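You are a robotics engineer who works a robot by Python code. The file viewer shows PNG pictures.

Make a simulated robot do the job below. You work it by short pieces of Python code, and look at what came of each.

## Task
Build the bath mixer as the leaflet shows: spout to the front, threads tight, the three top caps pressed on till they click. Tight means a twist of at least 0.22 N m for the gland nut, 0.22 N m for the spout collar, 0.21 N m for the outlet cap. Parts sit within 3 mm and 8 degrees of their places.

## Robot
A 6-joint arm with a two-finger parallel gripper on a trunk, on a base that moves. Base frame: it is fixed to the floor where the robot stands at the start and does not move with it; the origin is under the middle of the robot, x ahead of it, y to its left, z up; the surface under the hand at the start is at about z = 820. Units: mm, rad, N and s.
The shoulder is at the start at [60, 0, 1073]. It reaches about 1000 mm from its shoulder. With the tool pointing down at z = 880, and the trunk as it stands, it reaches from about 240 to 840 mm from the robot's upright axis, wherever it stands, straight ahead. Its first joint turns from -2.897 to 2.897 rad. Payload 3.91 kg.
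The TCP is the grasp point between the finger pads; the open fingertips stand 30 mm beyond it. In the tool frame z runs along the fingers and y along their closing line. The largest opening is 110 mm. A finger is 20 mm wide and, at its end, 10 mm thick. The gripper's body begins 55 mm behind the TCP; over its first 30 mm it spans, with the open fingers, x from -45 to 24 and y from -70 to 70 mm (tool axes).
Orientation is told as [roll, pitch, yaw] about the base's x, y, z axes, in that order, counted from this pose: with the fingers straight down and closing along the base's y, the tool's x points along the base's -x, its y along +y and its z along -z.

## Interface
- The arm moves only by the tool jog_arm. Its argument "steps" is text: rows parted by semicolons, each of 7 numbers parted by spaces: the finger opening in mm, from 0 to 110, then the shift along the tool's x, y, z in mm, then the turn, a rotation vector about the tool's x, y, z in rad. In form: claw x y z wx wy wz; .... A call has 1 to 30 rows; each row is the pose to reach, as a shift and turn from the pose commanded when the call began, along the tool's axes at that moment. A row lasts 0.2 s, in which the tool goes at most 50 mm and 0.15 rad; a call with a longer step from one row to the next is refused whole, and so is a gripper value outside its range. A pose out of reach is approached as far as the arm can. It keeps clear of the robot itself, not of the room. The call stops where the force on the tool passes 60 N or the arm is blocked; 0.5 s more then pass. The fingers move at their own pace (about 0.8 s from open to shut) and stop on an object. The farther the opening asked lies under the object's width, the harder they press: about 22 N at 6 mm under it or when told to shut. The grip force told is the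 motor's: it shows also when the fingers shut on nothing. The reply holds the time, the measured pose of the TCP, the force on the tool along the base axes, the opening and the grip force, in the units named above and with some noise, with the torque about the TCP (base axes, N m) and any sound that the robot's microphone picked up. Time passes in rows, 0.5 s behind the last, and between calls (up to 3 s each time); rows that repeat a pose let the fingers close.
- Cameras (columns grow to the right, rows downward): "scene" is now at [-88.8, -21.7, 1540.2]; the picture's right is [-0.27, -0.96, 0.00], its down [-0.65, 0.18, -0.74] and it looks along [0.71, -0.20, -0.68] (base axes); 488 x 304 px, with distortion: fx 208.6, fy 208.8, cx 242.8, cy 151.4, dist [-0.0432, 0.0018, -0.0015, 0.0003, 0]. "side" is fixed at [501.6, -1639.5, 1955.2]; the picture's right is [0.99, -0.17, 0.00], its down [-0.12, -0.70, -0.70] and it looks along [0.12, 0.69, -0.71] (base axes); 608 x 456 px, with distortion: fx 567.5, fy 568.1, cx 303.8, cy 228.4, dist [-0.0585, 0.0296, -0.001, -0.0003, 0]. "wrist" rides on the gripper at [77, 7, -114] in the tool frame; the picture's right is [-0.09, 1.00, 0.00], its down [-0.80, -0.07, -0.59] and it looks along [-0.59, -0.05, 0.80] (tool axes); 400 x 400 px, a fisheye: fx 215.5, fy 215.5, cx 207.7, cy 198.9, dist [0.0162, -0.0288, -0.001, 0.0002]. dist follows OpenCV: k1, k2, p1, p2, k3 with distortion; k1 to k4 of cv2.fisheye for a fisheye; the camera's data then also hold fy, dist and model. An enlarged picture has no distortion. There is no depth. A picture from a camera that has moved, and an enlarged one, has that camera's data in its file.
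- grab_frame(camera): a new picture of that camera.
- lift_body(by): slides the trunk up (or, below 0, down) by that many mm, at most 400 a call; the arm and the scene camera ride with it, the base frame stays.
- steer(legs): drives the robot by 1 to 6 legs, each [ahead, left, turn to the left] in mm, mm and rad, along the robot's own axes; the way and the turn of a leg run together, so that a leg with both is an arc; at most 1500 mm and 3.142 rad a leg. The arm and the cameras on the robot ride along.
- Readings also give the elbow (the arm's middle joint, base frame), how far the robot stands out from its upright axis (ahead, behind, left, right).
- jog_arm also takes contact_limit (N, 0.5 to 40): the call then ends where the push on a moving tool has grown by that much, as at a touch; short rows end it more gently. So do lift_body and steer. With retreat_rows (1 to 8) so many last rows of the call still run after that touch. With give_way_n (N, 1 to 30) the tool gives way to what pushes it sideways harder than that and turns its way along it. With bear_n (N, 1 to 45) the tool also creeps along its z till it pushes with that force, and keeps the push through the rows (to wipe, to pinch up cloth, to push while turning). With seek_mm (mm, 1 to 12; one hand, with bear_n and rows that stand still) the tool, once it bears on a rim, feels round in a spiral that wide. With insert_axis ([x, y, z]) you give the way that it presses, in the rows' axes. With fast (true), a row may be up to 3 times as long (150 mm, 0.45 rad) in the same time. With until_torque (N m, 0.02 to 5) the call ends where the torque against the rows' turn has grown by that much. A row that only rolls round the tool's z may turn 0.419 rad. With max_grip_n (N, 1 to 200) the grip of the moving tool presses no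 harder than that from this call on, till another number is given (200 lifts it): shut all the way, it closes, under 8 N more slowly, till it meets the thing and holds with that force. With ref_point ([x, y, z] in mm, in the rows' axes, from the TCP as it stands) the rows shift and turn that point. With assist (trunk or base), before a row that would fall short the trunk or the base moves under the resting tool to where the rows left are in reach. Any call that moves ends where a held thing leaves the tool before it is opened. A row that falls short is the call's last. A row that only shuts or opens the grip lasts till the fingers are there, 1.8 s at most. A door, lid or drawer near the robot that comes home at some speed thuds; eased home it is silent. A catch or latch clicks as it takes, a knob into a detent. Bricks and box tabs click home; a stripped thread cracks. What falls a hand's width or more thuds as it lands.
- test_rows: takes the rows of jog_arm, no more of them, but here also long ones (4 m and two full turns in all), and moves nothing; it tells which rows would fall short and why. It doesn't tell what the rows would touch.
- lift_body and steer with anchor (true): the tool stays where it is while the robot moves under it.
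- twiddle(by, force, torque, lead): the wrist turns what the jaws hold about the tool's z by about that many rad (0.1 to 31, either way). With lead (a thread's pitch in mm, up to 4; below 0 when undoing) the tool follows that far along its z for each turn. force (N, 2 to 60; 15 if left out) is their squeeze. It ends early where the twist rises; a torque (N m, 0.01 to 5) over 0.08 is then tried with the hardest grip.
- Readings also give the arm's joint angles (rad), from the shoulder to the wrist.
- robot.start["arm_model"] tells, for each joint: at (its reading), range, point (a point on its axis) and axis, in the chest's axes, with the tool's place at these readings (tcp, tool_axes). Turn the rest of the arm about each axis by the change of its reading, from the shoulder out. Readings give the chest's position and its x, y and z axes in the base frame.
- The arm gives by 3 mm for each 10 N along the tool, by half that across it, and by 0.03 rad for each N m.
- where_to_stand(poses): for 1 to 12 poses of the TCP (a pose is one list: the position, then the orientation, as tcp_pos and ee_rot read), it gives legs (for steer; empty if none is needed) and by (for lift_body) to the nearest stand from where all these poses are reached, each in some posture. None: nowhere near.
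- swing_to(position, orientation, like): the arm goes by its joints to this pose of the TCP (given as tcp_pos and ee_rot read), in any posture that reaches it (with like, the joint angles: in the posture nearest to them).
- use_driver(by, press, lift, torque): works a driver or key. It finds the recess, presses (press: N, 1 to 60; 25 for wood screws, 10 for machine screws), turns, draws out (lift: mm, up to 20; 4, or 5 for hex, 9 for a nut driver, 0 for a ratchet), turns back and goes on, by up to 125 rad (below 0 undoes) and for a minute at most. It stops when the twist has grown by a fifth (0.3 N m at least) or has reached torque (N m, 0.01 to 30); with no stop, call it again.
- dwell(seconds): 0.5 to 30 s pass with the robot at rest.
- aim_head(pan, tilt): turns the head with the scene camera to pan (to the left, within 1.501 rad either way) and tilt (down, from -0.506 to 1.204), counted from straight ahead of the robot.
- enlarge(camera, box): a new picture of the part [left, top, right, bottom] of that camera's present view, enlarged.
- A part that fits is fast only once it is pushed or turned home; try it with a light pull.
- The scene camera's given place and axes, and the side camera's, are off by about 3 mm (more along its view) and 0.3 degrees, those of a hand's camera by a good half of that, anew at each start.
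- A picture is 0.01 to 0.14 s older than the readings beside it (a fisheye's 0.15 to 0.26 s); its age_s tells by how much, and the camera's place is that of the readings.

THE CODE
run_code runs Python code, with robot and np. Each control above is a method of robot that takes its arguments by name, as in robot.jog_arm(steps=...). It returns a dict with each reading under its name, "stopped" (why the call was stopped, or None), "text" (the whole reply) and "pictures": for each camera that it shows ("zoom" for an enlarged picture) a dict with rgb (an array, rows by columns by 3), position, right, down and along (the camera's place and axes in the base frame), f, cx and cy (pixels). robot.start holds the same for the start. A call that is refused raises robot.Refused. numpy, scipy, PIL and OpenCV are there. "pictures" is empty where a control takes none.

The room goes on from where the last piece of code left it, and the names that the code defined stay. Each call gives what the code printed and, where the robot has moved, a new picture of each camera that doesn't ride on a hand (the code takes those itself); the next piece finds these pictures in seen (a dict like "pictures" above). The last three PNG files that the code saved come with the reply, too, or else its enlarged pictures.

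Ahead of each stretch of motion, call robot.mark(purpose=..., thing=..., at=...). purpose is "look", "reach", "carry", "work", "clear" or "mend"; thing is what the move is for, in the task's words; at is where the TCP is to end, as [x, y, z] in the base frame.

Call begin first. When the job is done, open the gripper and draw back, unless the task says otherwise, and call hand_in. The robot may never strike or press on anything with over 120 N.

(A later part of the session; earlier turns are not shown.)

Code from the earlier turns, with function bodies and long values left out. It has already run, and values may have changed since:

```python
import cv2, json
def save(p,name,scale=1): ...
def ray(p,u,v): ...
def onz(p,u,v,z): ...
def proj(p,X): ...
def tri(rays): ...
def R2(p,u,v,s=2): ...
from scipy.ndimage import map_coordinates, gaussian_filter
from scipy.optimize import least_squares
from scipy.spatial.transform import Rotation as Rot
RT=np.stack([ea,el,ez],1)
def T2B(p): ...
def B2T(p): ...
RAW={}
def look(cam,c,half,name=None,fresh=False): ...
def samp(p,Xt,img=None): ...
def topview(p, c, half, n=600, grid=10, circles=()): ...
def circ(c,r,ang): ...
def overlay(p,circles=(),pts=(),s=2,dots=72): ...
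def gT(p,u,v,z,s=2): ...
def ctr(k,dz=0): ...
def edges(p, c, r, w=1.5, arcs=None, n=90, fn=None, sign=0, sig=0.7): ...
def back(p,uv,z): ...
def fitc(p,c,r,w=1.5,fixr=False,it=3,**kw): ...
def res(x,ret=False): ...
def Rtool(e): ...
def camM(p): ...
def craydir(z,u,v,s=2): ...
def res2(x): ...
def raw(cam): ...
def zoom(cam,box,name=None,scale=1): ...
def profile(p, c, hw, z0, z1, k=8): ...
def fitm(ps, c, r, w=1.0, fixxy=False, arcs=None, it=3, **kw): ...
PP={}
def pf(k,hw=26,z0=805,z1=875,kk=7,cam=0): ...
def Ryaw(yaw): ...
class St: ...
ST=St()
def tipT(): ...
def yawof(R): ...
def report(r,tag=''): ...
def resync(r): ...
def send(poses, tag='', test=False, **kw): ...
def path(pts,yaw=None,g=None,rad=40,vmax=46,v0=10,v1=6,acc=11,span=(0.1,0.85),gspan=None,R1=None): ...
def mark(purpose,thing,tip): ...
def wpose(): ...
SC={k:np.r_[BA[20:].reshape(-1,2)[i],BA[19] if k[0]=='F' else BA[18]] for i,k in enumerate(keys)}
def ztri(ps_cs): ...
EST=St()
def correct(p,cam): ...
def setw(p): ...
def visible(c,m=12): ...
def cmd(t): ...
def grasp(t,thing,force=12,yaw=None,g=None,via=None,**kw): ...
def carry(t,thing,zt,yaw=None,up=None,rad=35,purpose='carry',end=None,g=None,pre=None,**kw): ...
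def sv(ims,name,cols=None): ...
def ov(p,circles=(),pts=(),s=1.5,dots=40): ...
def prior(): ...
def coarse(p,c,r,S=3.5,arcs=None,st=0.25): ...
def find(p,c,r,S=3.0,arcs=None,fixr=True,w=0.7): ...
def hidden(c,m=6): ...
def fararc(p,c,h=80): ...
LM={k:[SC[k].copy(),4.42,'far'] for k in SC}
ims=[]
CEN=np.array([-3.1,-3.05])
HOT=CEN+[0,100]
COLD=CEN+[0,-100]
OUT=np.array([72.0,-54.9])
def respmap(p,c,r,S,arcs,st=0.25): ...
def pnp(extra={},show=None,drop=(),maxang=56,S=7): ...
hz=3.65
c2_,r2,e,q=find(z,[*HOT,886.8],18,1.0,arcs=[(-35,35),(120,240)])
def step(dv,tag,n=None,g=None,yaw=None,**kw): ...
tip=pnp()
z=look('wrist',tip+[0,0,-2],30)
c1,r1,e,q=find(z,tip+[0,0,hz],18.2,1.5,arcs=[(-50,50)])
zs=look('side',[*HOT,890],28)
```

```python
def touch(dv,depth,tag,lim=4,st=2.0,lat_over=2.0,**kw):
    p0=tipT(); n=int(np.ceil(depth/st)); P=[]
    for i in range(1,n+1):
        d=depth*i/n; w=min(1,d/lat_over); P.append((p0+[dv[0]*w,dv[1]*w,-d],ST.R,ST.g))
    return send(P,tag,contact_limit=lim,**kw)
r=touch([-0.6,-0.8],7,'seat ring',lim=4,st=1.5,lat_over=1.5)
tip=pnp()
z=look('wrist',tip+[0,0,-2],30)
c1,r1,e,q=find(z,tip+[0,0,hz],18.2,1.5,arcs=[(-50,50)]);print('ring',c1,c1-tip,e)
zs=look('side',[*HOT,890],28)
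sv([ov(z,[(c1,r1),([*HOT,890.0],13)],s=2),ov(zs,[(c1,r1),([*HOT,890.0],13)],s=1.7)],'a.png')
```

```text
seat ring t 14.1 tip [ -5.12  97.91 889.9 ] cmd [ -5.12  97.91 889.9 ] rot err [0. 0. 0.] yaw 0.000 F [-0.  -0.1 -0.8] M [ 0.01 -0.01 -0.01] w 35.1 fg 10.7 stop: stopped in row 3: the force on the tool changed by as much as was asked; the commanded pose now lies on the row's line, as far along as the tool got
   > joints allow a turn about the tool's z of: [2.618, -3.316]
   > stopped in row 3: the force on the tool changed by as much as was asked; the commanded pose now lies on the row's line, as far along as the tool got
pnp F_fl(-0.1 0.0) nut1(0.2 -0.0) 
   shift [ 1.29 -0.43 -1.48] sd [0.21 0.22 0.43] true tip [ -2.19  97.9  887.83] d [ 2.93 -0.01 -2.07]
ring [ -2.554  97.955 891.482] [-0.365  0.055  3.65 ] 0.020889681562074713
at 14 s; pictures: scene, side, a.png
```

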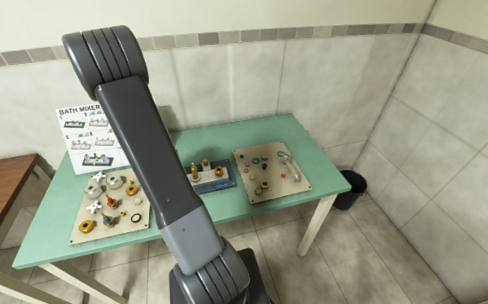

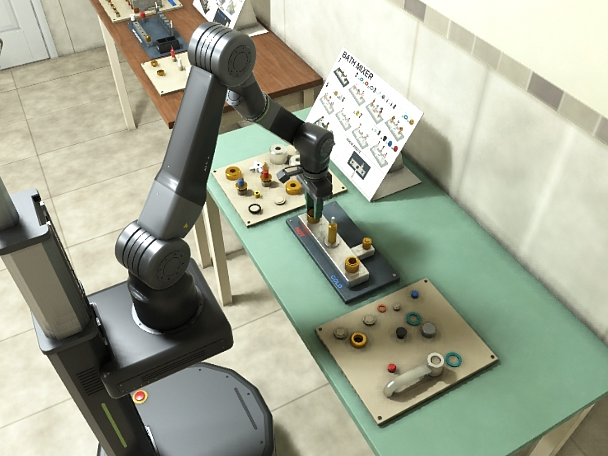

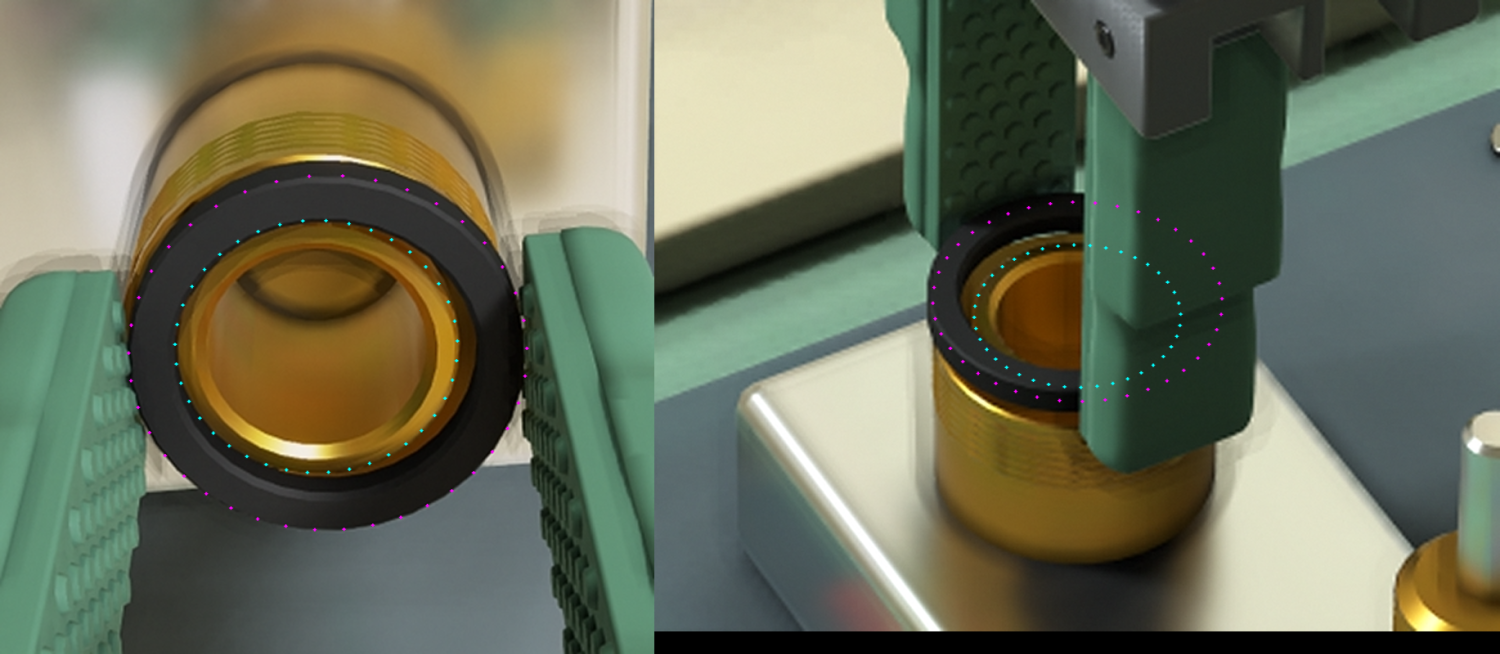

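```python
import re
READS=[]
def send(poses,tag='',test=False,**kw):
    rows=[];Ps=[]
    for tip,R,g in poses:
        p=T2B(tip)-R@[0,0,30]; Ps.append((p,R))
        rows.append([g,*(ST.R.T@(p-ST.p)),*Rot.from_matrix(ST.R.T@R).as_rotvec()])
    txt='; '.join('%.2f %.3f %.3f %.3f %.5f %.5f %.5f'%tuple(x) for x in rows)
    if test: return robot.test_rows(steps=txt)
    p_old,R_old=ST.p.copy(),ST.R.copy()
    r=robot.jog_arm(steps=txt,**kw); READS.append((tag,r))
    ST.p=p;ST.R=R;ST.g=g
    if r['stopped']:
        m=re.search(r'row (\d+)',r['stopped'])
        if m and "row's line" in r['stopped']:
            i=int(m.group(1))-1; a,Ra=(p_old,R_old) if i==0 else Ps[i-1]; b,Rb=Ps[i]; ST.g=poses[i][2]
            pm=np.array(r['tcp_pos'])+RT@[0,0,-1.0]; L=np.linalg.norm(b-a)
            u=np.clip((pm-a)@(b-a)/L**2,-0.5,1) if L>1e-6 else 0
            ST.p=a+u*(b-a); ST.R=Ra@Rot.from_rotvec(max(u,0)*Rot.from_matrix(Ra.T@Rb).as_rotvec()).as_matrix()
            if L<1e-6: ST.R=Ryaw(yawof(Rtool(r['ee_rot'])))
        else: resync(r)
    elif 'bear_n' in kw or 'give_way_n' in kw: resync(r)
    report(r,tag); return r
def report(r,tag=''):
    ST.r=r; RAW.clear(); Rm=Rtool(r['ee_rot']); pm=np.array(r['tcp_pos'])
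    print(tag,'t',r['t'],'tip',B2T(pm+Rm@[0,0,30]).round(1),'cmd',tipT().round(1),'tilt',(Rot.from_matrix(Rm@Ryaw(yawof(Rm)).T).as_rotvec()@RT*1000).round(0)[:2],'yaw %.3f'%yawof(Rm),'F',(np.array(r['wrist_force'])@RT).round(1),'M',(np.array(r['moment'])@RT).round(2),'w',r['grip_width'],'fg',r['finger_force'],'| STOP: '+r['stopped'][:70] if r['stopped'] else '')
    std={'t','tcp_pos','ee_rot','wrist_force','moment','grip_width','finger_force','joint angles','elbow','trunk travel left (down, up)','robot x, y, heading','stands out','chest position','chest axes','head pan, tilt',"joints allow a turn about the tool's z of"}
    for l in r['text'].split('\n'):
        if l.split(':')[0] not in std and l.strip() and "row's line" not in l: print('   >',l)
ST.R=Ryaw(0); ST.p=T2B([-3.94,98.25,888.9])+[0,0,30]
print(ST.r['text'])
r=touch([-0.2,-0.9],4.5,'seat ring',lim=6,st=1.0,lat_over=1.0)
print(r['text'])
tip=pnp(maxang=60)
z=look('wrist',tip+[0,0,-2],30)
c1,r1,e,q=find(z,tip+[0,0,hz],18.2,1.5,arcs=[(-50,50)]);print('ring',c1,c1-tip,e)
zs=look('side',[*HOT,890],28)
sv([ov(z,[(c1,r1),([*HOT,890.0],13)],s=2),ov(zs,[(c1,r1),([*HOT,890.0],13)],s=1.7)],'a.png')
```

```text
t: 14.1
tcp_pos: [715.9, -544.2, 919.9]
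ee_rot: [0.0, 0.005, 0.322]
wrist_force: [0.0, -0.1, -0.8]
moment: [0.01, -0.01, -0.01]
grip_width: 35.1
finger_force: 10.7
joint angles: [-0.38, 0.742, 0.0, 1.648, 0.002, 0.756, 0.386]
elbow: [518.3, -630.7, 1421.4]
joints allow a turn about the tool's z of: [2.618, -3.316]
trunk travel left (down, up): [-488.0, 52.0]
robot x, y, heading: [265.3, -821.4, 0.328]
stands out: [562.0, 280.0, 280.0, 280.0]
chest position: [266.1, -815.3, 1072.5]
chest axes: [[0.9467, 0.3221, -0.0012], [-0.3221, 0.9467, -0.0006], [0.0009, 0.0009, 1.0]]
head pan, tilt: [-0.274, 0.744]
stopped in row 3: the force on the tool changed by as much as was asked; the commanded pose now lies on the row's line, as far along as the tool got
seat ring t 15.7 tip [ -5.5  97.7 889.7] cmd [ -4.1  97.4 885.8] tilt [-1.  5.] yaw 0.002 F [ 1.2 -0.9  0.4] M [-0.03  0.02  0.02] w 35.1 fg 11.2 | STOP: stopped in row 5: the force on the tool changed by as much as was aske
t: 15.7
tcp_pos: [715.6, -544.5, 919.7]
ee_rot: [-0.001, 0.005, 0.324]
wrist_force: [1.4, -0.5, 0.4]
moment: [-0.03, 0.01, 0.02]
grip_width: 35.1
finger_force: 11.2
joint angles: [-0.38, 0.742, 0.0, 1.649, 0.0, 0.754, 0.386]
elbow: [513.6, -633.0, 1426.8]
joints allow a turn about the tool's z of: [2.618, -3.316]
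trunk travel left (down, up): [-488.0, 52.0]
robot x, y, heading: [265.3, -821.4, 0.328]
stands out: [562.0, 280.0, 280.0, 280.0]
chest position: [266.1, -815.4, 1072.5]
chest axes: [[0.9467, 0.3221, -0.0012], [-0.3221, 0.9467, -0.0005], [0.0009, 0.0009, 1.0]]
head pan, tilt: [-0.274, 0.744]
stopped in row 5: the force on the tool changed by as much as was asked; the commanded pose now lies on the row's line, as far along as the tool got
pnp F_fl(-0.2 -0.1) nut1(0.1 0.3) cold(0.1 0.1) 
   shift [ 0.85 -0.6  -0.36] sd [0.3  0.22 0.28] true tip [ -2.83  97.44 888.2 ] d [1.31 0.09 2.45]
ring [ -3.168  97.474 891.854] [-0.343  0.03   3.65 ] 0.017362813437674873
at 16 s; pictures: scene, side, a.png
```

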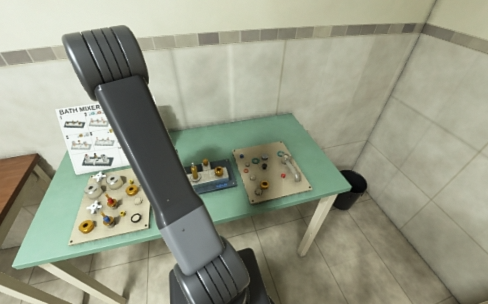

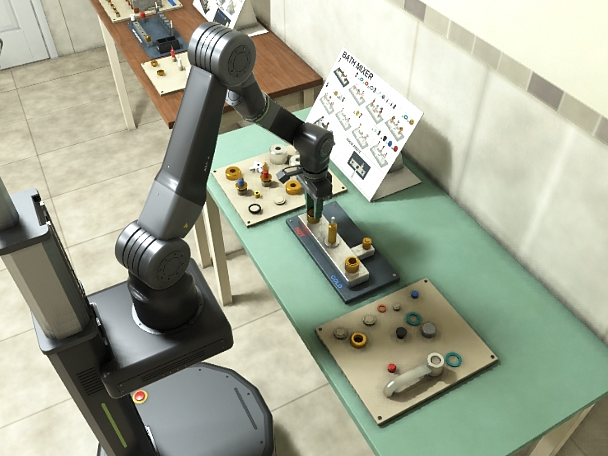

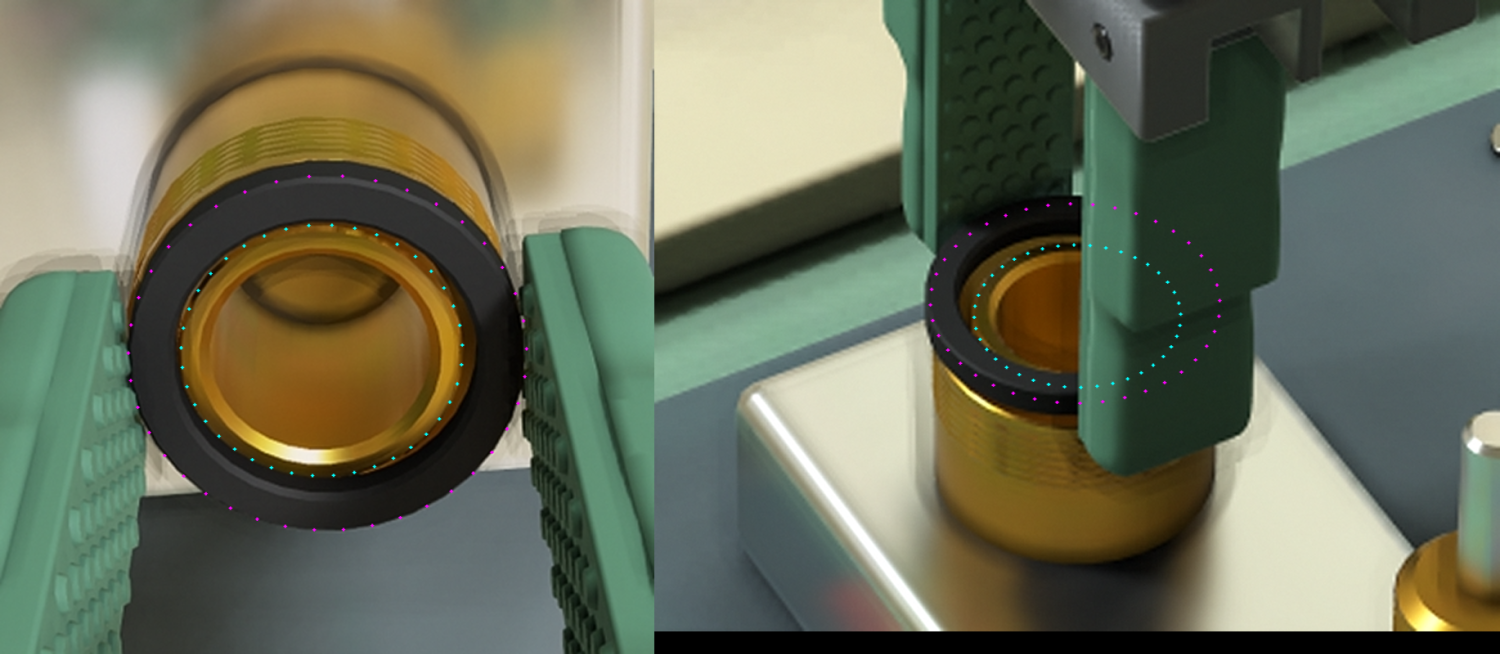

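```python
def release(g,thing,nxt,t,zt,yaw=None,g2=None,rad=35,up=None,end=None,**kw):
    # open, draw back upward and flow on to the hover point t of the next part
    p0=tipT(); mark('clear',thing,p0+[0,0,20])
    r=send([(p0,ST.R,g)],'open',max_grip_n=200)
    EST.d=np.array([0.6,0.0,0.3]); t=cmd(t); mark('reach',nxt,t if end is None else end)
    P=path([[p0[0],p0[1],zt if up is None else up],[t[0],t[1],zt],t],yaw=yaw,rad=rad,g=g2,v0=7,v1=5,span=(0.3,0.85),**kw)
    return send(P,'to '+nxt)
ST.p=T2B([-4.1,97.4,888.3])+[0,0,30]
r=release(44,'black O-ring','black O-ring',[-118.1,236.8,853],920,g2=46,end=[-118.1,236.8,837.5])
tip=pnp(drop=('or1',),show='b.png')
z=look('wrist',[-118.1,236.8,841],30);c1,r1,e,q=find(z,[-118.1,236.8,841.3],18.2,2,arcs=[(-60,60)]);print('ring',c1,e)
zs=look('side',[*HOT,885],28)
sv([ov(z,[(c1,r1)],s=1.7),ov(zs,[([*HOT,890.8],18.2)],s=1.5)],'a.png')
```

```text
open t 16.2 tip [ -4.8  96.4 889.6] cmd [ -4.1  97.4 888.3] tilt [-4.  6.] yaw 0.002 F [ 0.  -0.2  0.1] M [-0.01  0.01  0.  ] w 44.2 fg 0.1 
   > mean force: [0.4, -0.03, 0.9]
to black O-ring t 19.0 tip [-121.2  236.3  853.7] cmd [-118.7  236.8  852.7] tilt [-3. -1.] yaw -0.001 F [0.2 0.8 0.4] M [-0.03 -0.01  0.02] w 46.2 fg 0.1 
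pnp A_fr(-0.0 0.0) nut2(0.5 0.0) 
   shift [ 0.19 -0.77 -1.19] sd [0.19 0.14 0.23] true tip [-119.44  235.99  850.91] d [-0.74 -0.81 -1.79]
ring [-118.483  236.752  841.3  ] 0.03103379450143251
at 19 s; pictures: scene, side, b.png, a.png
```

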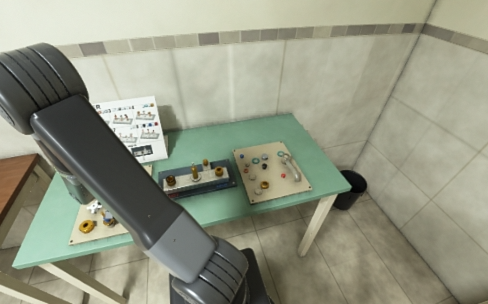

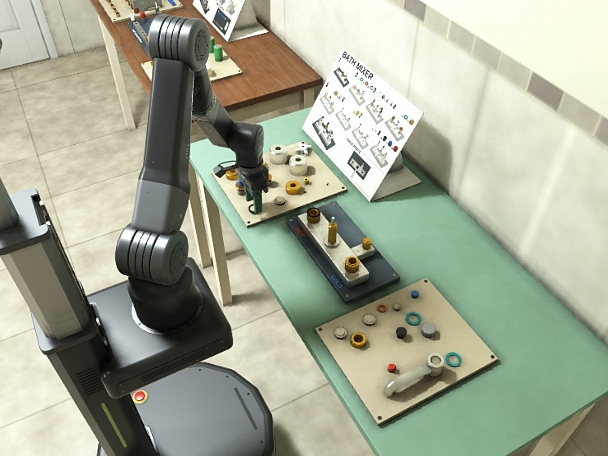

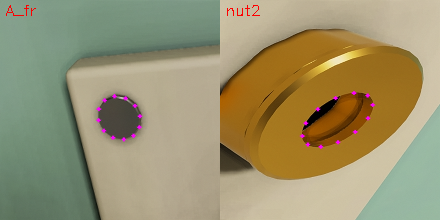

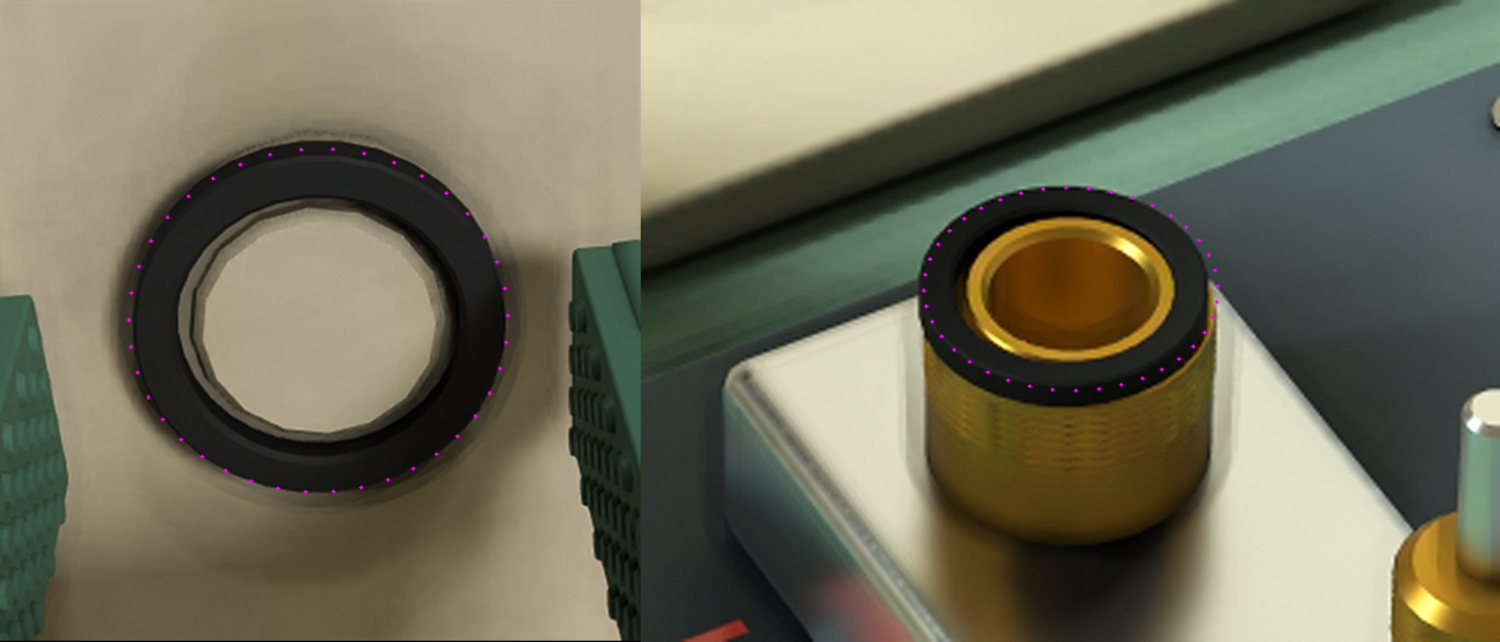

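```python
B_READ=np.array([1.9,0.4,-0.9])
def prior():
    r=ST.r; Rm=Rtool(r['ee_rot']); rd=B2T(np.array(r['tcp_pos'])+Rm@[0,0,30])+B_READ
    p=raw('wrist'); e=0.8*rd+0.2*(p['stated_tip']+[2.0,1.3,-0.3]); EST.d=e-tipT(); setw(p); return e
def locate(c,r_,arcs=None,S=3.0,half=None,fixr=True,pr=True):
    # finds the level circle in the hand camera and moves the pose estimate so that it lies at c
    if pr: prior()
    c=np.array(c,float); z=look('wrist',c,half or r_+12)
    if arcs=='far': arcs=fararc(z,c,70)
    c1,r1,e,q=find(z,c,r_,S,arcs=arcs,fixr=fixr); im=ov(z,[(c1,r1)],s=1.6)
    EST.d=EST.d+(c-c1); setw(RAW['wrist'])
    print('locate: off',(c1-c)[:2].round(2),'r %.2f e %.2f q %.2f'%(r1,e,q),'true tip',RAW['wrist']['tip'].round(2))
    return im
def held(hz,r_,arcs=None,S=2.0,fixr=True,guess=(0,0),half=None):
    tip=RAW['wrist']['tip']; c=tip+[guess[0],guess[1],hz]; z=look('wrist',c,half or r_+12)
    if arcs=='far': arcs=fararc(z,c,55)
    c1,r1,e,q=find(z,c,r_,S,arcs=arcs,fixr=fixr)
    print('held: off',(c1-tip)[:2].round(2),'r %.2f e %.2f q %.2f'%(r1,e,q)); return c1,ov(z,[(c1,r1)],s=1.6)
del LM['or1']
im0=locate([-118.1,236.8,841.3],18.05,'far')
r=grasp([-118.1,236.8,838.0],'black O-ring',force=12)
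assert r['grip_width']>30
e=prior(); hz=841.3-e[2]; print('hz',hz)
c1,im1=held(hz,18.05,'far'); off=c1-RAW['wrist']['tip']
EST.d=np.array([0.8,-0.8,0.3])
t=cmd([COLD[0]-off[0],COLD[1]-off[1],897.5]); p0=tipT(); mark('carry','black O-ring',[*COLD,887.5])
r=send(path([[p0[0],p0[1],925],[-75,20,930],[t[0],t[1],925],t],rad=[45,80,25],v0=6,v1=5),'carry')
im2=locate([*COLD,886.8],18,[(125,235)])
c1,im3=held(hz,18.05,'far'); print('ring - seat',c1[:2]-COLD)
zs=look('side',[*COLD,892],28)
sv([im0,im1,im2,ov(zs,[(c1,18.05),([*COLD,890.0],13)],s=1.4)],'a.png',2)
```

```text
locate: off [1.17 0.38] r 18.05 e 0.05 q 2.33 true tip [-120.3   236.12  852.55]
grasp black O-ring t 20.8 tip [-118.2  236.3  837.8] cmd [-116.5  237.5  838.1] tilt [-5.  1.] yaw -0.001 F [ 0.5 -0.1  0.2] M [ 0.03 -0.02  0.05] w 35.4 fg 9.0 
hz 4.14819872171131
held: off [-1.09 -0.14] r 18.05 e 0.02 q 1.90
carry t 24.6 tip [  -3.9 -104.3  899.1] cmd [  -2.8 -102.1  897.2] tilt [ 4. -1.] yaw 0.001 F [0.3 0.1 0. ] M [ 0.   -0.02  0.04] w 35.2 fg 11.2 
locate: off [2.04 0.23] r 18.00 e 0.05 q 1.76 true tip [  -3.94 -104.13  898.29]
held: off [-0.32 -0.25] r 18.05 e 0.03 q 3.27
ring - seat [-1.154 -1.332]
at 25 s; pictures: scene, side, a.png
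```

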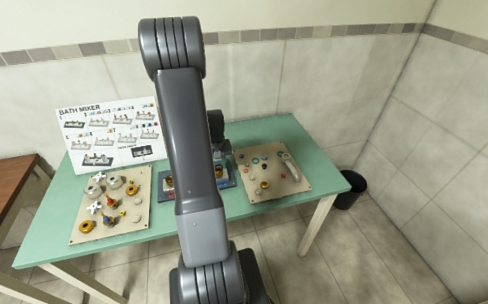

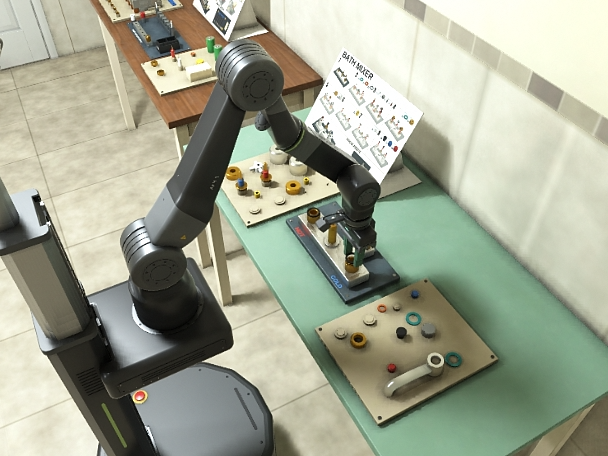

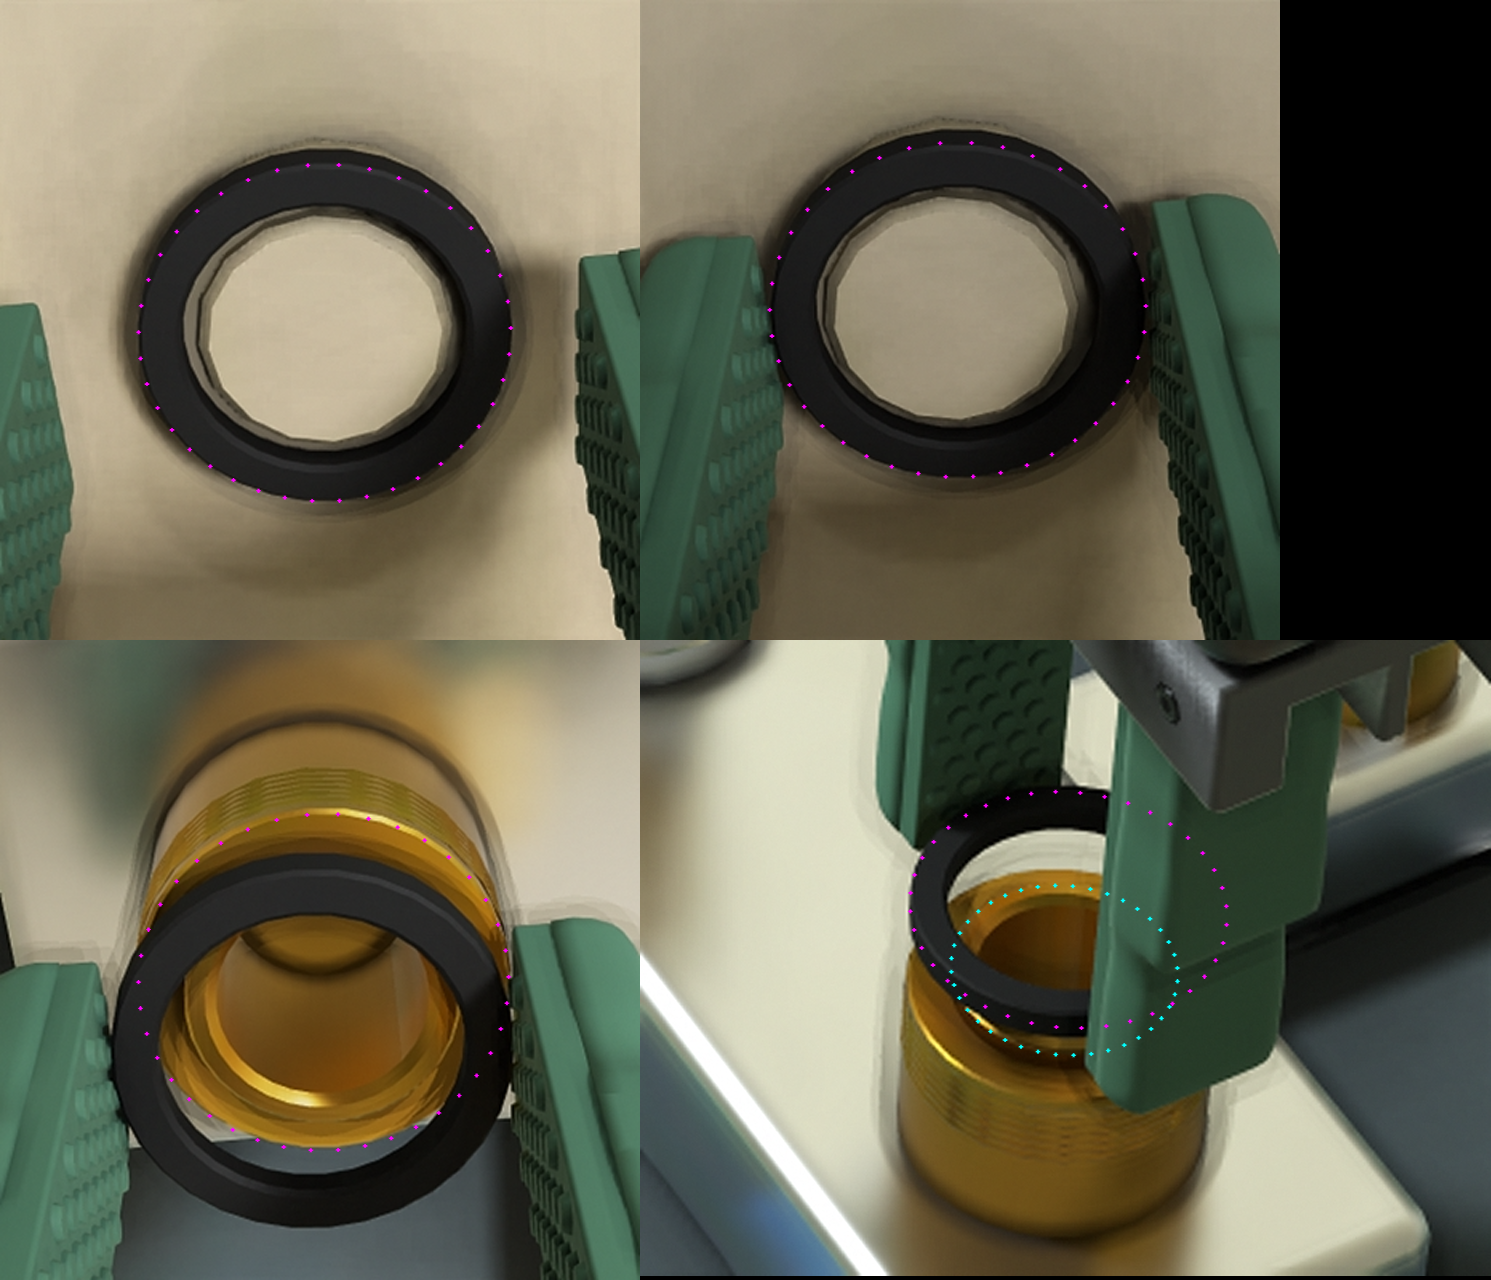

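```python
r=step([0,0,-6],'lower',n=3)
im2=locate([*COLD,890.5],11.3,[(-60,60)],half=28)
c1,im3=held(hz,18.05,'far'); print('ring - seat',c1[:2]-COLD)
zs=look('side',[*COLD,892],28)
sv([im2,ov(zs,[(c1,18.05),([*COLD,890.0],13)],s=1.4)],'a.png',2)
```

```text
lower t 25.5 tip [  -4.2 -102.9  892.4] cmd [  -2.8 -102.1  891.2] tilt [ 4. -1.] yaw 0.001 F [-0.8  0.9 -0.1] M [0.01 0.02 0.02] w 35.2 fg 11.0 
locate: off [-0.55 -0.53] r 11.30 e 0.03 q 1.68 true tip [  -1.41 -101.79  891.7 ]
held: off [-0.32 -0.26] r 18.05 e 0.02 q 3.15
ring - seat [1.364 0.996]
at 26 s; pictures: scene, side, a.png
```

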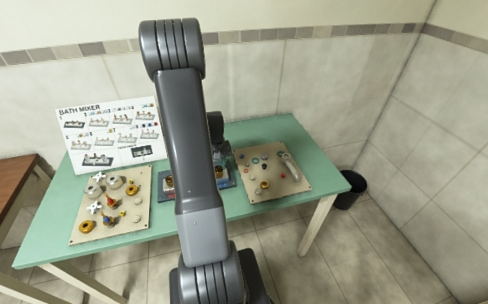

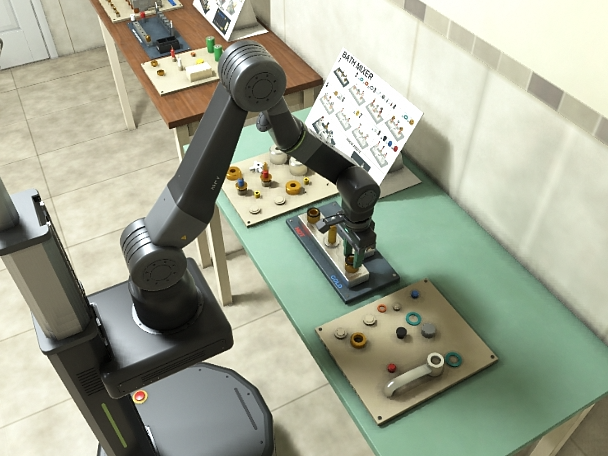

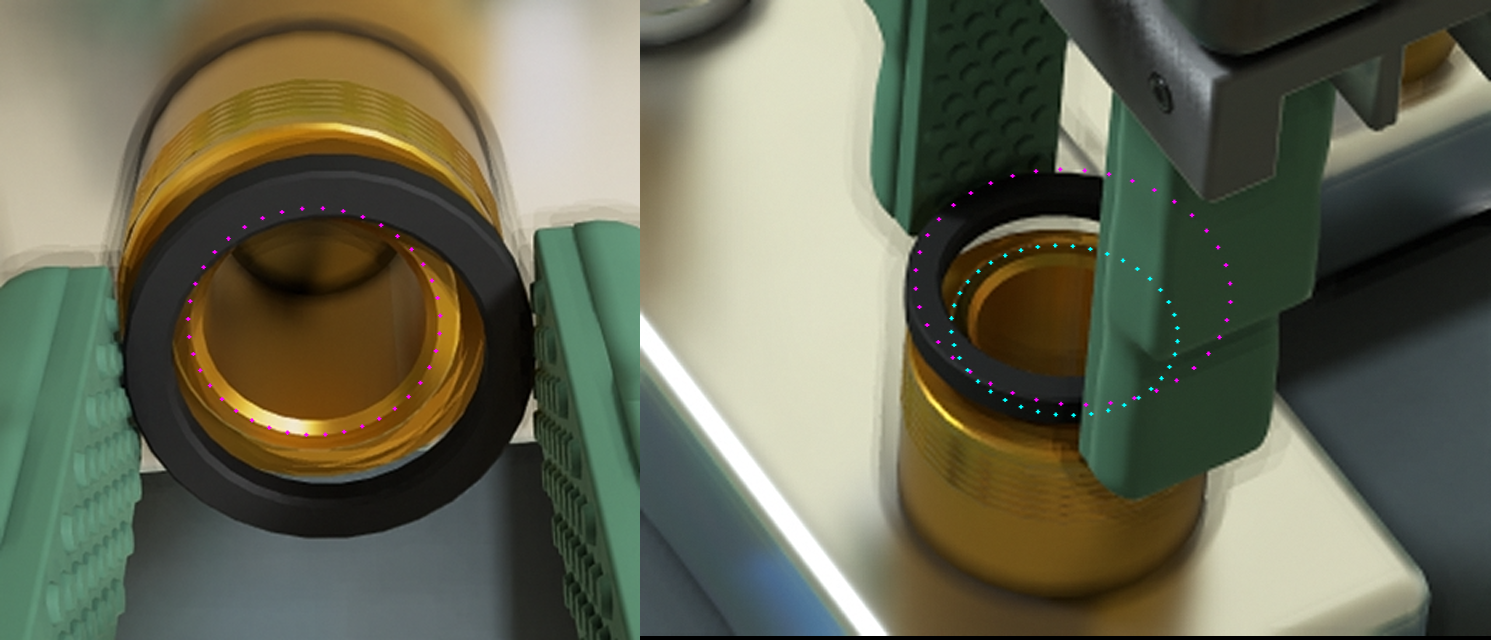

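```python
r=touch([-0.7,-0.9],6,'seat ring',lim=5,st=1.2,lat_over=1.0)
im2=locate([*COLD,890.5],11.5,[(-60,60),(120,240)],half=28)
c1,im3=held(hz,18.05,'far'); print('ring - seat',c1[:2]-COLD)
zs=look('side',[*COLD,892],28)
sv([im2,ov(zs,[(c1,18.05),([*COLD,890.0],13)],s=1.4)],'a.png',2)
```

```text
seat ring t 26.7 tip [  -4.6 -103.9  889.4] cmd [  -3.5 -103.   885.2] tilt [ 5. -1.] yaw 0.000 F [ 0.8 -1.   4. ] M [ 0.09 -0.04  0.01] w 35.2 fg 10.9 
locate: off [ 1.42 -0.23] r 11.50 e 0.04 q 1.73 true tip [  -4.17 -103.19  888.59]
held: off [-0.19 -0.21] r 18.05 e 0.03 q 3.21
ring - seat [-1.26  -0.356]
at 27 s; pictures: scene, side, a.png
```

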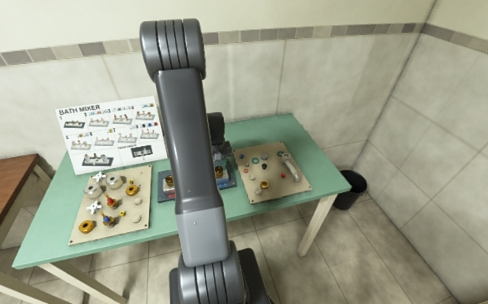

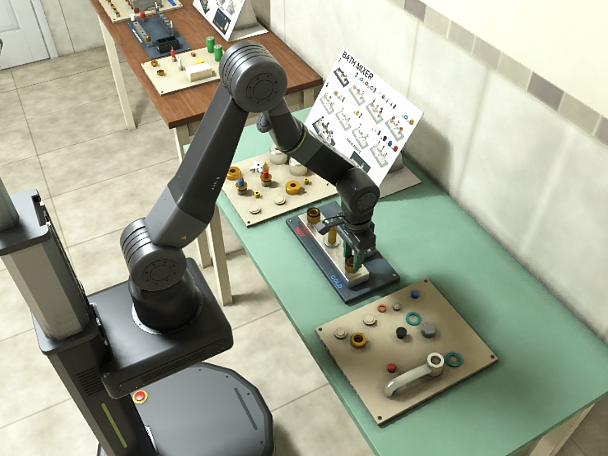

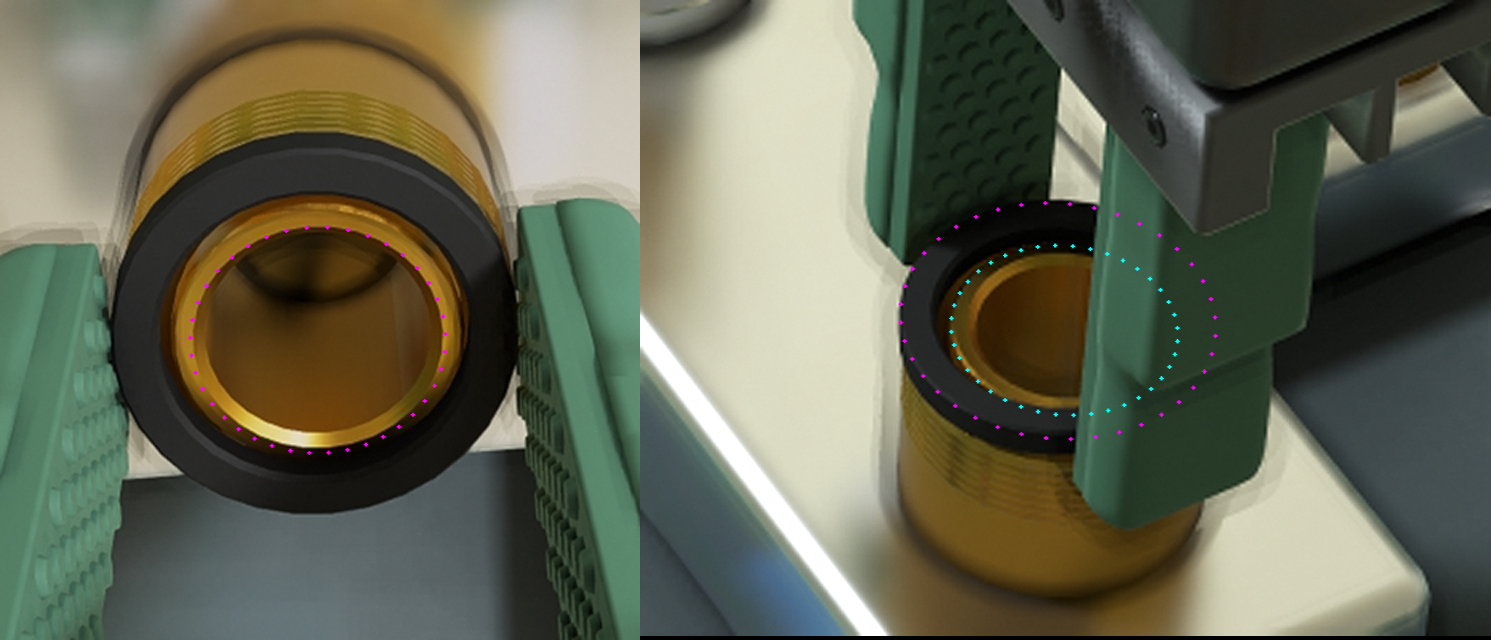

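```python
def path(pts,yaw=None,g=None,rad=40,vmax=48,v0=8,v1=3,acc=12,span=(0.1,0.85),gspan=None,R1=None,tail=None):
    P=[tipT()]+[np.array(q,float) for q in pts]; Q=[P[0]]
    for i in range(1,len(P)-1):
        a,b,c=P[i-1],P[i],P[i+1]; la,lc=np.linalg.norm(a-b),np.linalg.norm(c-b)
        rr=rad[i-1] if hasattr(rad,'__len__') else rad
        ra=min(rr,la*(0.5 if i>1 else 0.8)); rc=min(rr,lc*(0.5 if i<len(P)-2 else 0.8))
        A=b+(a-b)/max(la,1e-9)*ra; C=b+(c-b)/max(lc,1e-9)*rc
        Q+=[(1-t)**2*A+2*t*(1-t)*b+t*t*C for t in np.linspace(0,1,15)]
    Q=np.array(Q+[P[-1]]); s=np.r_[0,np.cumsum(np.linalg.norm(np.diff(Q,axis=0),axis=1))]; L=s[-1]
    R0=ST.R; R1=(Ryaw(yaw) if yaw is not None else Ryaw(yawof(R0))) if R1 is None else R1
    rv=Rot.from_matrix(R0.T@R1).as_rotvec(); g0=ST.g; g=g0 if g is None else g; gspan=gspan or span
    for n in range(1,31):
        k=np.arange(n); dec=v1+acc*k if tail is None else np.array([tail[i] if i<len(tail) else vmax for i in k])
        v=np.minimum(np.minimum(v0+acc*k,dec[::-1]),vmax).astype(float)
        if v.sum()<L and n<30: continue
        ss=np.cumsum(v)/v.sum()*L; u=(k+1)/n
        w=np.clip((u-span[0])/(span[1]-span[0]),0,1); w=0.5*w+0.5*w*w*(3-2*w)
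        if np.max(np.diff(np.r_[0,w]))*np.linalg.norm(rv)<0.146: break
    wg=np.clip((u-gspan[0])/(gspan[1]-gspan[0]),0,1)
    return [(np.array([np.interp(x,s,Q[:,j]) for j in range(3)]),R0@Rot.from_rotvec(rv*w_).as_matrix(),g0+(g-g0)*h_) for x,w_,h_ in zip(ss,w,wg)]
TAIL=[1.5,3,5,8,13,20,29,39]
D0=np.array([0.8,0.3,0.3])
def release(g,thing,nxt,t,zt,yaw=None,g2=None,rad=30,up=None,end=None,via=(),lift=0,span=(0.25,0.7),gspan=None):
    p0=tipT()+[0,0,lift]; mark('clear',thing,p0+[0,0,20])
    r=send([(p0,ST.R,g)],'open',max_grip_n=200)
    EST.d=D0.copy(); t=cmd(t); mark('reach',nxt,t if end is None else end)
    P=path([[p0[0],p0[1],zt if up is None else up],*via,[t[0],t[1],zt],t],yaw=yaw,rad=rad,g=g2,tail=TAIL,span=span,gspan=gspan)
    return send(P,'to '+nxt)
def carry(t,thing,zt,yaw=None,up=None,rad=30,end=None,via=(),span=(0.25,0.7),v0=6,R1=None,acc=12,**kw):
    EST.d=D0.copy(); t=cmd(t); p0=tipT(); mark('carry',thing,t if end is None else end)
    P=path([[p0[0],p0[1],zt if up is None else up],*via,[t[0],t[1],zt],t],yaw=yaw,rad=rad,v0=v0,tail=TAIL,span=span,R1=R1,acc=acc)
    return send(P,'carry '+thing,**kw)
OR=PP['orange'].copy()
r=release(44,'black O-ring','orange ring',[OR[0],OR[1],843],915,g2=32,lift=2.0,end=[OR[0],OR[1],830.5],rad=22)
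im0=locate(OR,10.85,'far')
zs=look('side',[*COLD,885],28);zs2=look('side',OR+[0,0,5],28)
sv([im0,ov(zs,[([*COLD,890.8],18.05)],s=1),ov(zs2,[(OR,10.85)],s=1)],'a.png')
```

```text
open t 27.4 tip [  -5.3 -103.9  888.4] cmd [  -3.5 -103.   887.2] tilt [-2.  5.] yaw 0.000 F [ 0.3 -0.7 -0.3] M [-0.02  0.01 -0.02] w 44.2 fg 0.1 
to orange ring t 30.3 tip [   6.6 -226.6  843.2] cmd [   9.  -227.   842.7] tilt [ 0. -3.] yaw 0.001 F [-0.1  1.1 -0.9] M [ 0.02 -0.02  0.03] w 32.1 fg 0.1 
locate: off [0.52 0.5 ] r 10.85 e 0.03 q 2.26 true tip [   8.35 -226.67  842.5 ]
at 30 s; pictures: scene, side, a.png
```

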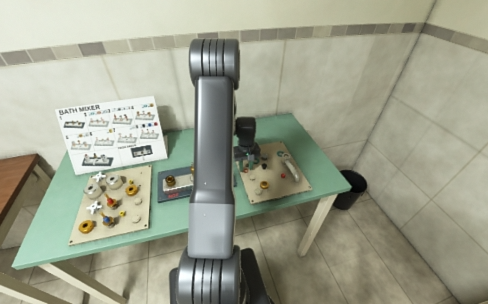

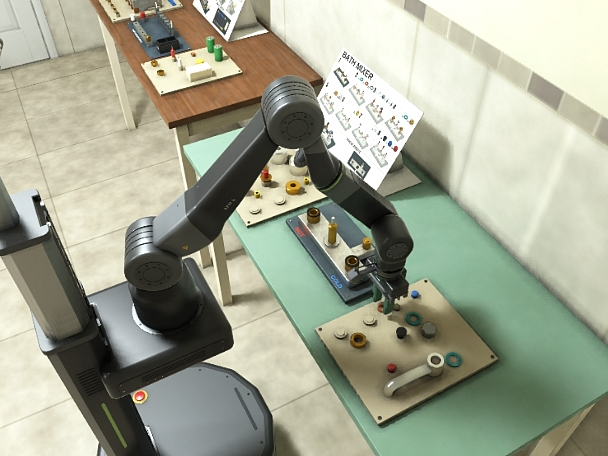

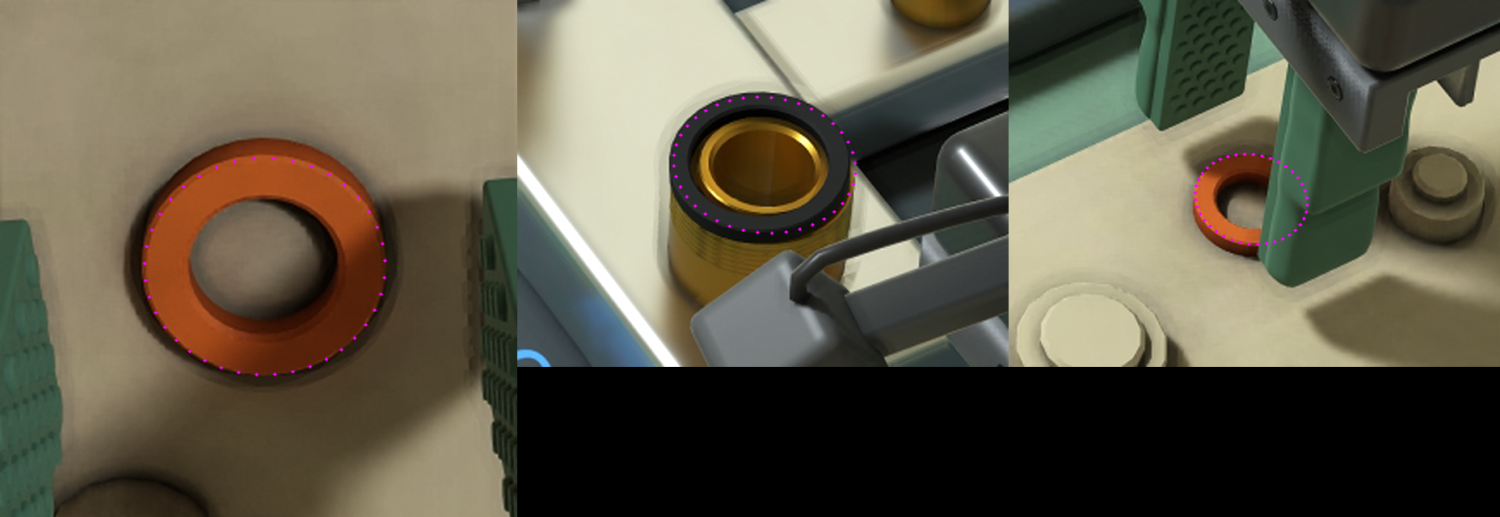

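```python
mark('reach','orange ring',[OR[0],OR[1],830.5])
p0=tipT()
P=[(p0+[1.3*min(1,d/5),0,-d],ST.R,30) for d in (4,7.5,9.5,11,12.5,14,15.5)]
r=send(P,'touch tray',contact_limit=3)
im0=locate(OR,10.85,'far')
zs2=look('side',OR+[0,0,3],24)
sv([im0,ov(zs2,[(OR,10.85)],s=1.4)],'a.png')
```

```text
touch tray t 32.3 tip [   9.3 -228.2  831.7] cmd [  10.3 -227.   829.4] tilt [1. 2.] yaw -0.000 F [-0.1  0.7  0.3] M [0.02 0.02 0.  ] w 30.3 fg 0.1 | STOP: stopped in row 7: the force on the tool changed by as much as was aske
locate: off [ 0.71 -0.45] r 10.85 e 0.02 q 2.28 true tip [  10.47 -227.56  831.08]
at 32 s; pictures: scene, side, a.png
```

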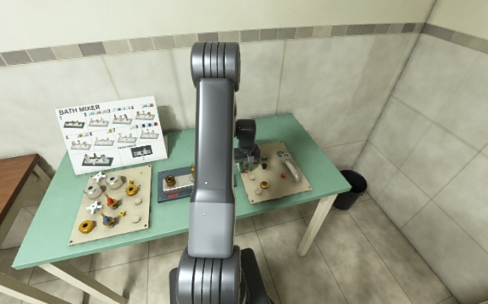

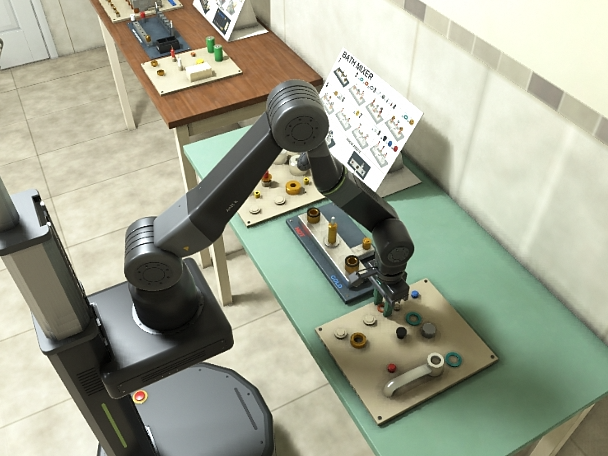

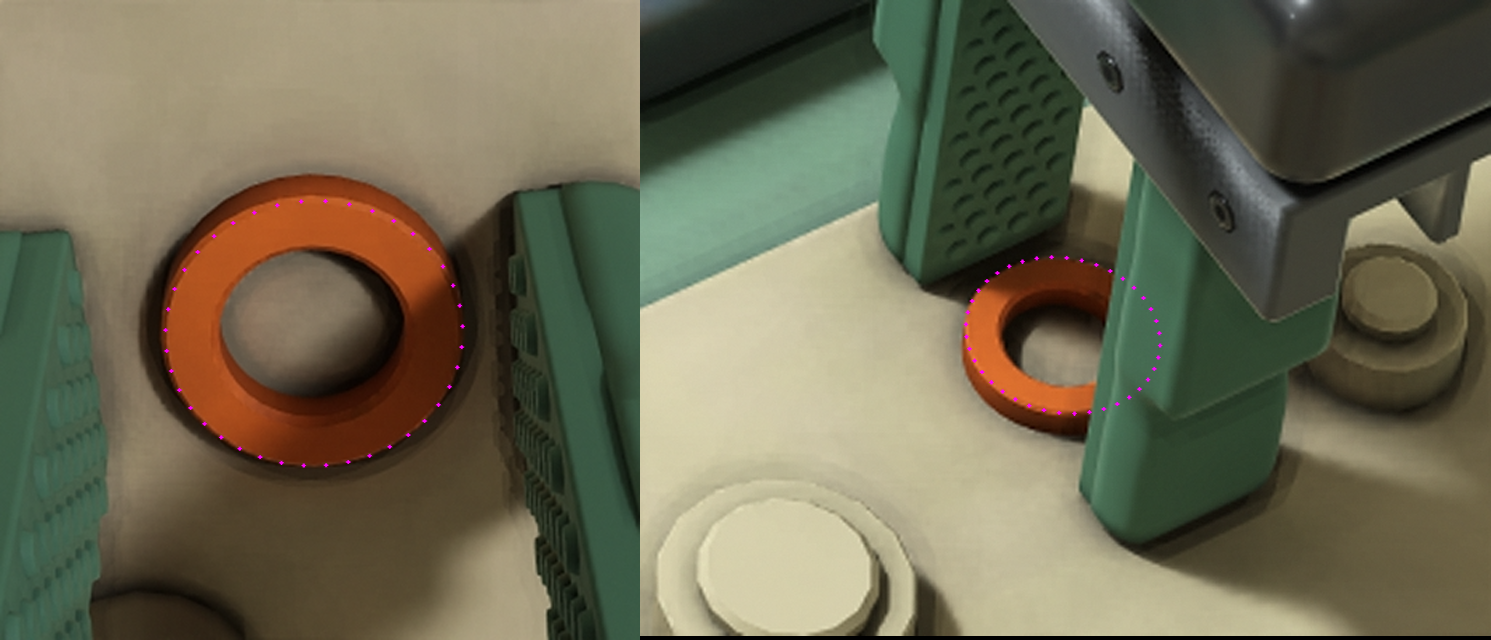

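```python
CAMP=np.array([77.9,5.77,-116.3]); B_READ=np.array([2.0,0.5,-1.7]); D0=np.array([0.6,0.0,-0.7])
def prior():
    r=ST.r; Rm=Rtool(r['ee_rot']); rd=B2T(np.array(r['tcp_pos'])+Rm@[0,0,30])+B_READ
    p=raw('wrist'); e=0.8*rd+0.2*(p['stated_tip']+[2.5,1.3,-1.0]); EST.d=e-tipT(); setw(p); return e
def setz(z): 
    t=tipT(); t[2]=z; ST.p=T2B(t)-ST.R@[0,0,30]
def fixz(): setz(B2T(np.array(ST.r['tcp_pos'])+Rtool(ST.r['ee_rot'])@[0,0,30])[2]-1.0)
fixz()
r=send([(tipT(),ST.R,0)],'grip',max_grip_n=10)
assert r['grip_width']>17
e=prior(); hz=833.5-e[2]; print('hz',hz)
c1,im1=held(hz,10.85,'far'); off=c1-RAW['wrist']['tip']
del LM['orange']
r=carry([OUT[0]-off[0],OUT[1]-off[1],890],'orange ring',912,via=[[62,-150,912]],end=[*OUT,881.5],rad=[25,40,18])
im2=locate([*OUT,880.9],11,[(125,235)])
c1,im3=held(hz,10.85,'far'); print('ring - seat',c1[:2]-OUT)
zs=look('side',[*OUT,888],22)
sv([im1,im2,ov(zs,[(c1,10.85),([*OUT,884.6],5.15)],s=1.4)],'a.png',2)
```

```text
grip t 33.4 tip [   9.2 -227.9  831.8] cmd [  10.3 -227.   830.7] tilt [3. 6.] yaw 0.001 F [-0.7 -1.1  0.4] M [ 0.01 -0.01  0.03] w 21.5 fg 8.6 
   > mean force: [-0.21, 0.39, 0.34]
hz 3.05229958515838
held: off [-0.12  0.16] r 10.85 e 0.02 q 1.64
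carry orange ring t 36.5 tip [ 70.2 -53.  891.6] cmd [ 71.5 -55.1 890.7] tilt [-1.  1.] yaw -0.001 F [-0.4  0.7  0.2] M [-0.02  0.02 -0.01] w 21.5 fg 8.6 
locate: off [0.53 0.51] r 11.00 e 0.03 q 1.78 true tip [ 71.46 -53.1  890.01]
held: off [-0.12  0.11] r 10.85 e 0.05 q 2.95
ring - seat [-0.663  1.915]
at 37 s; pictures: scene, side, a.png
```

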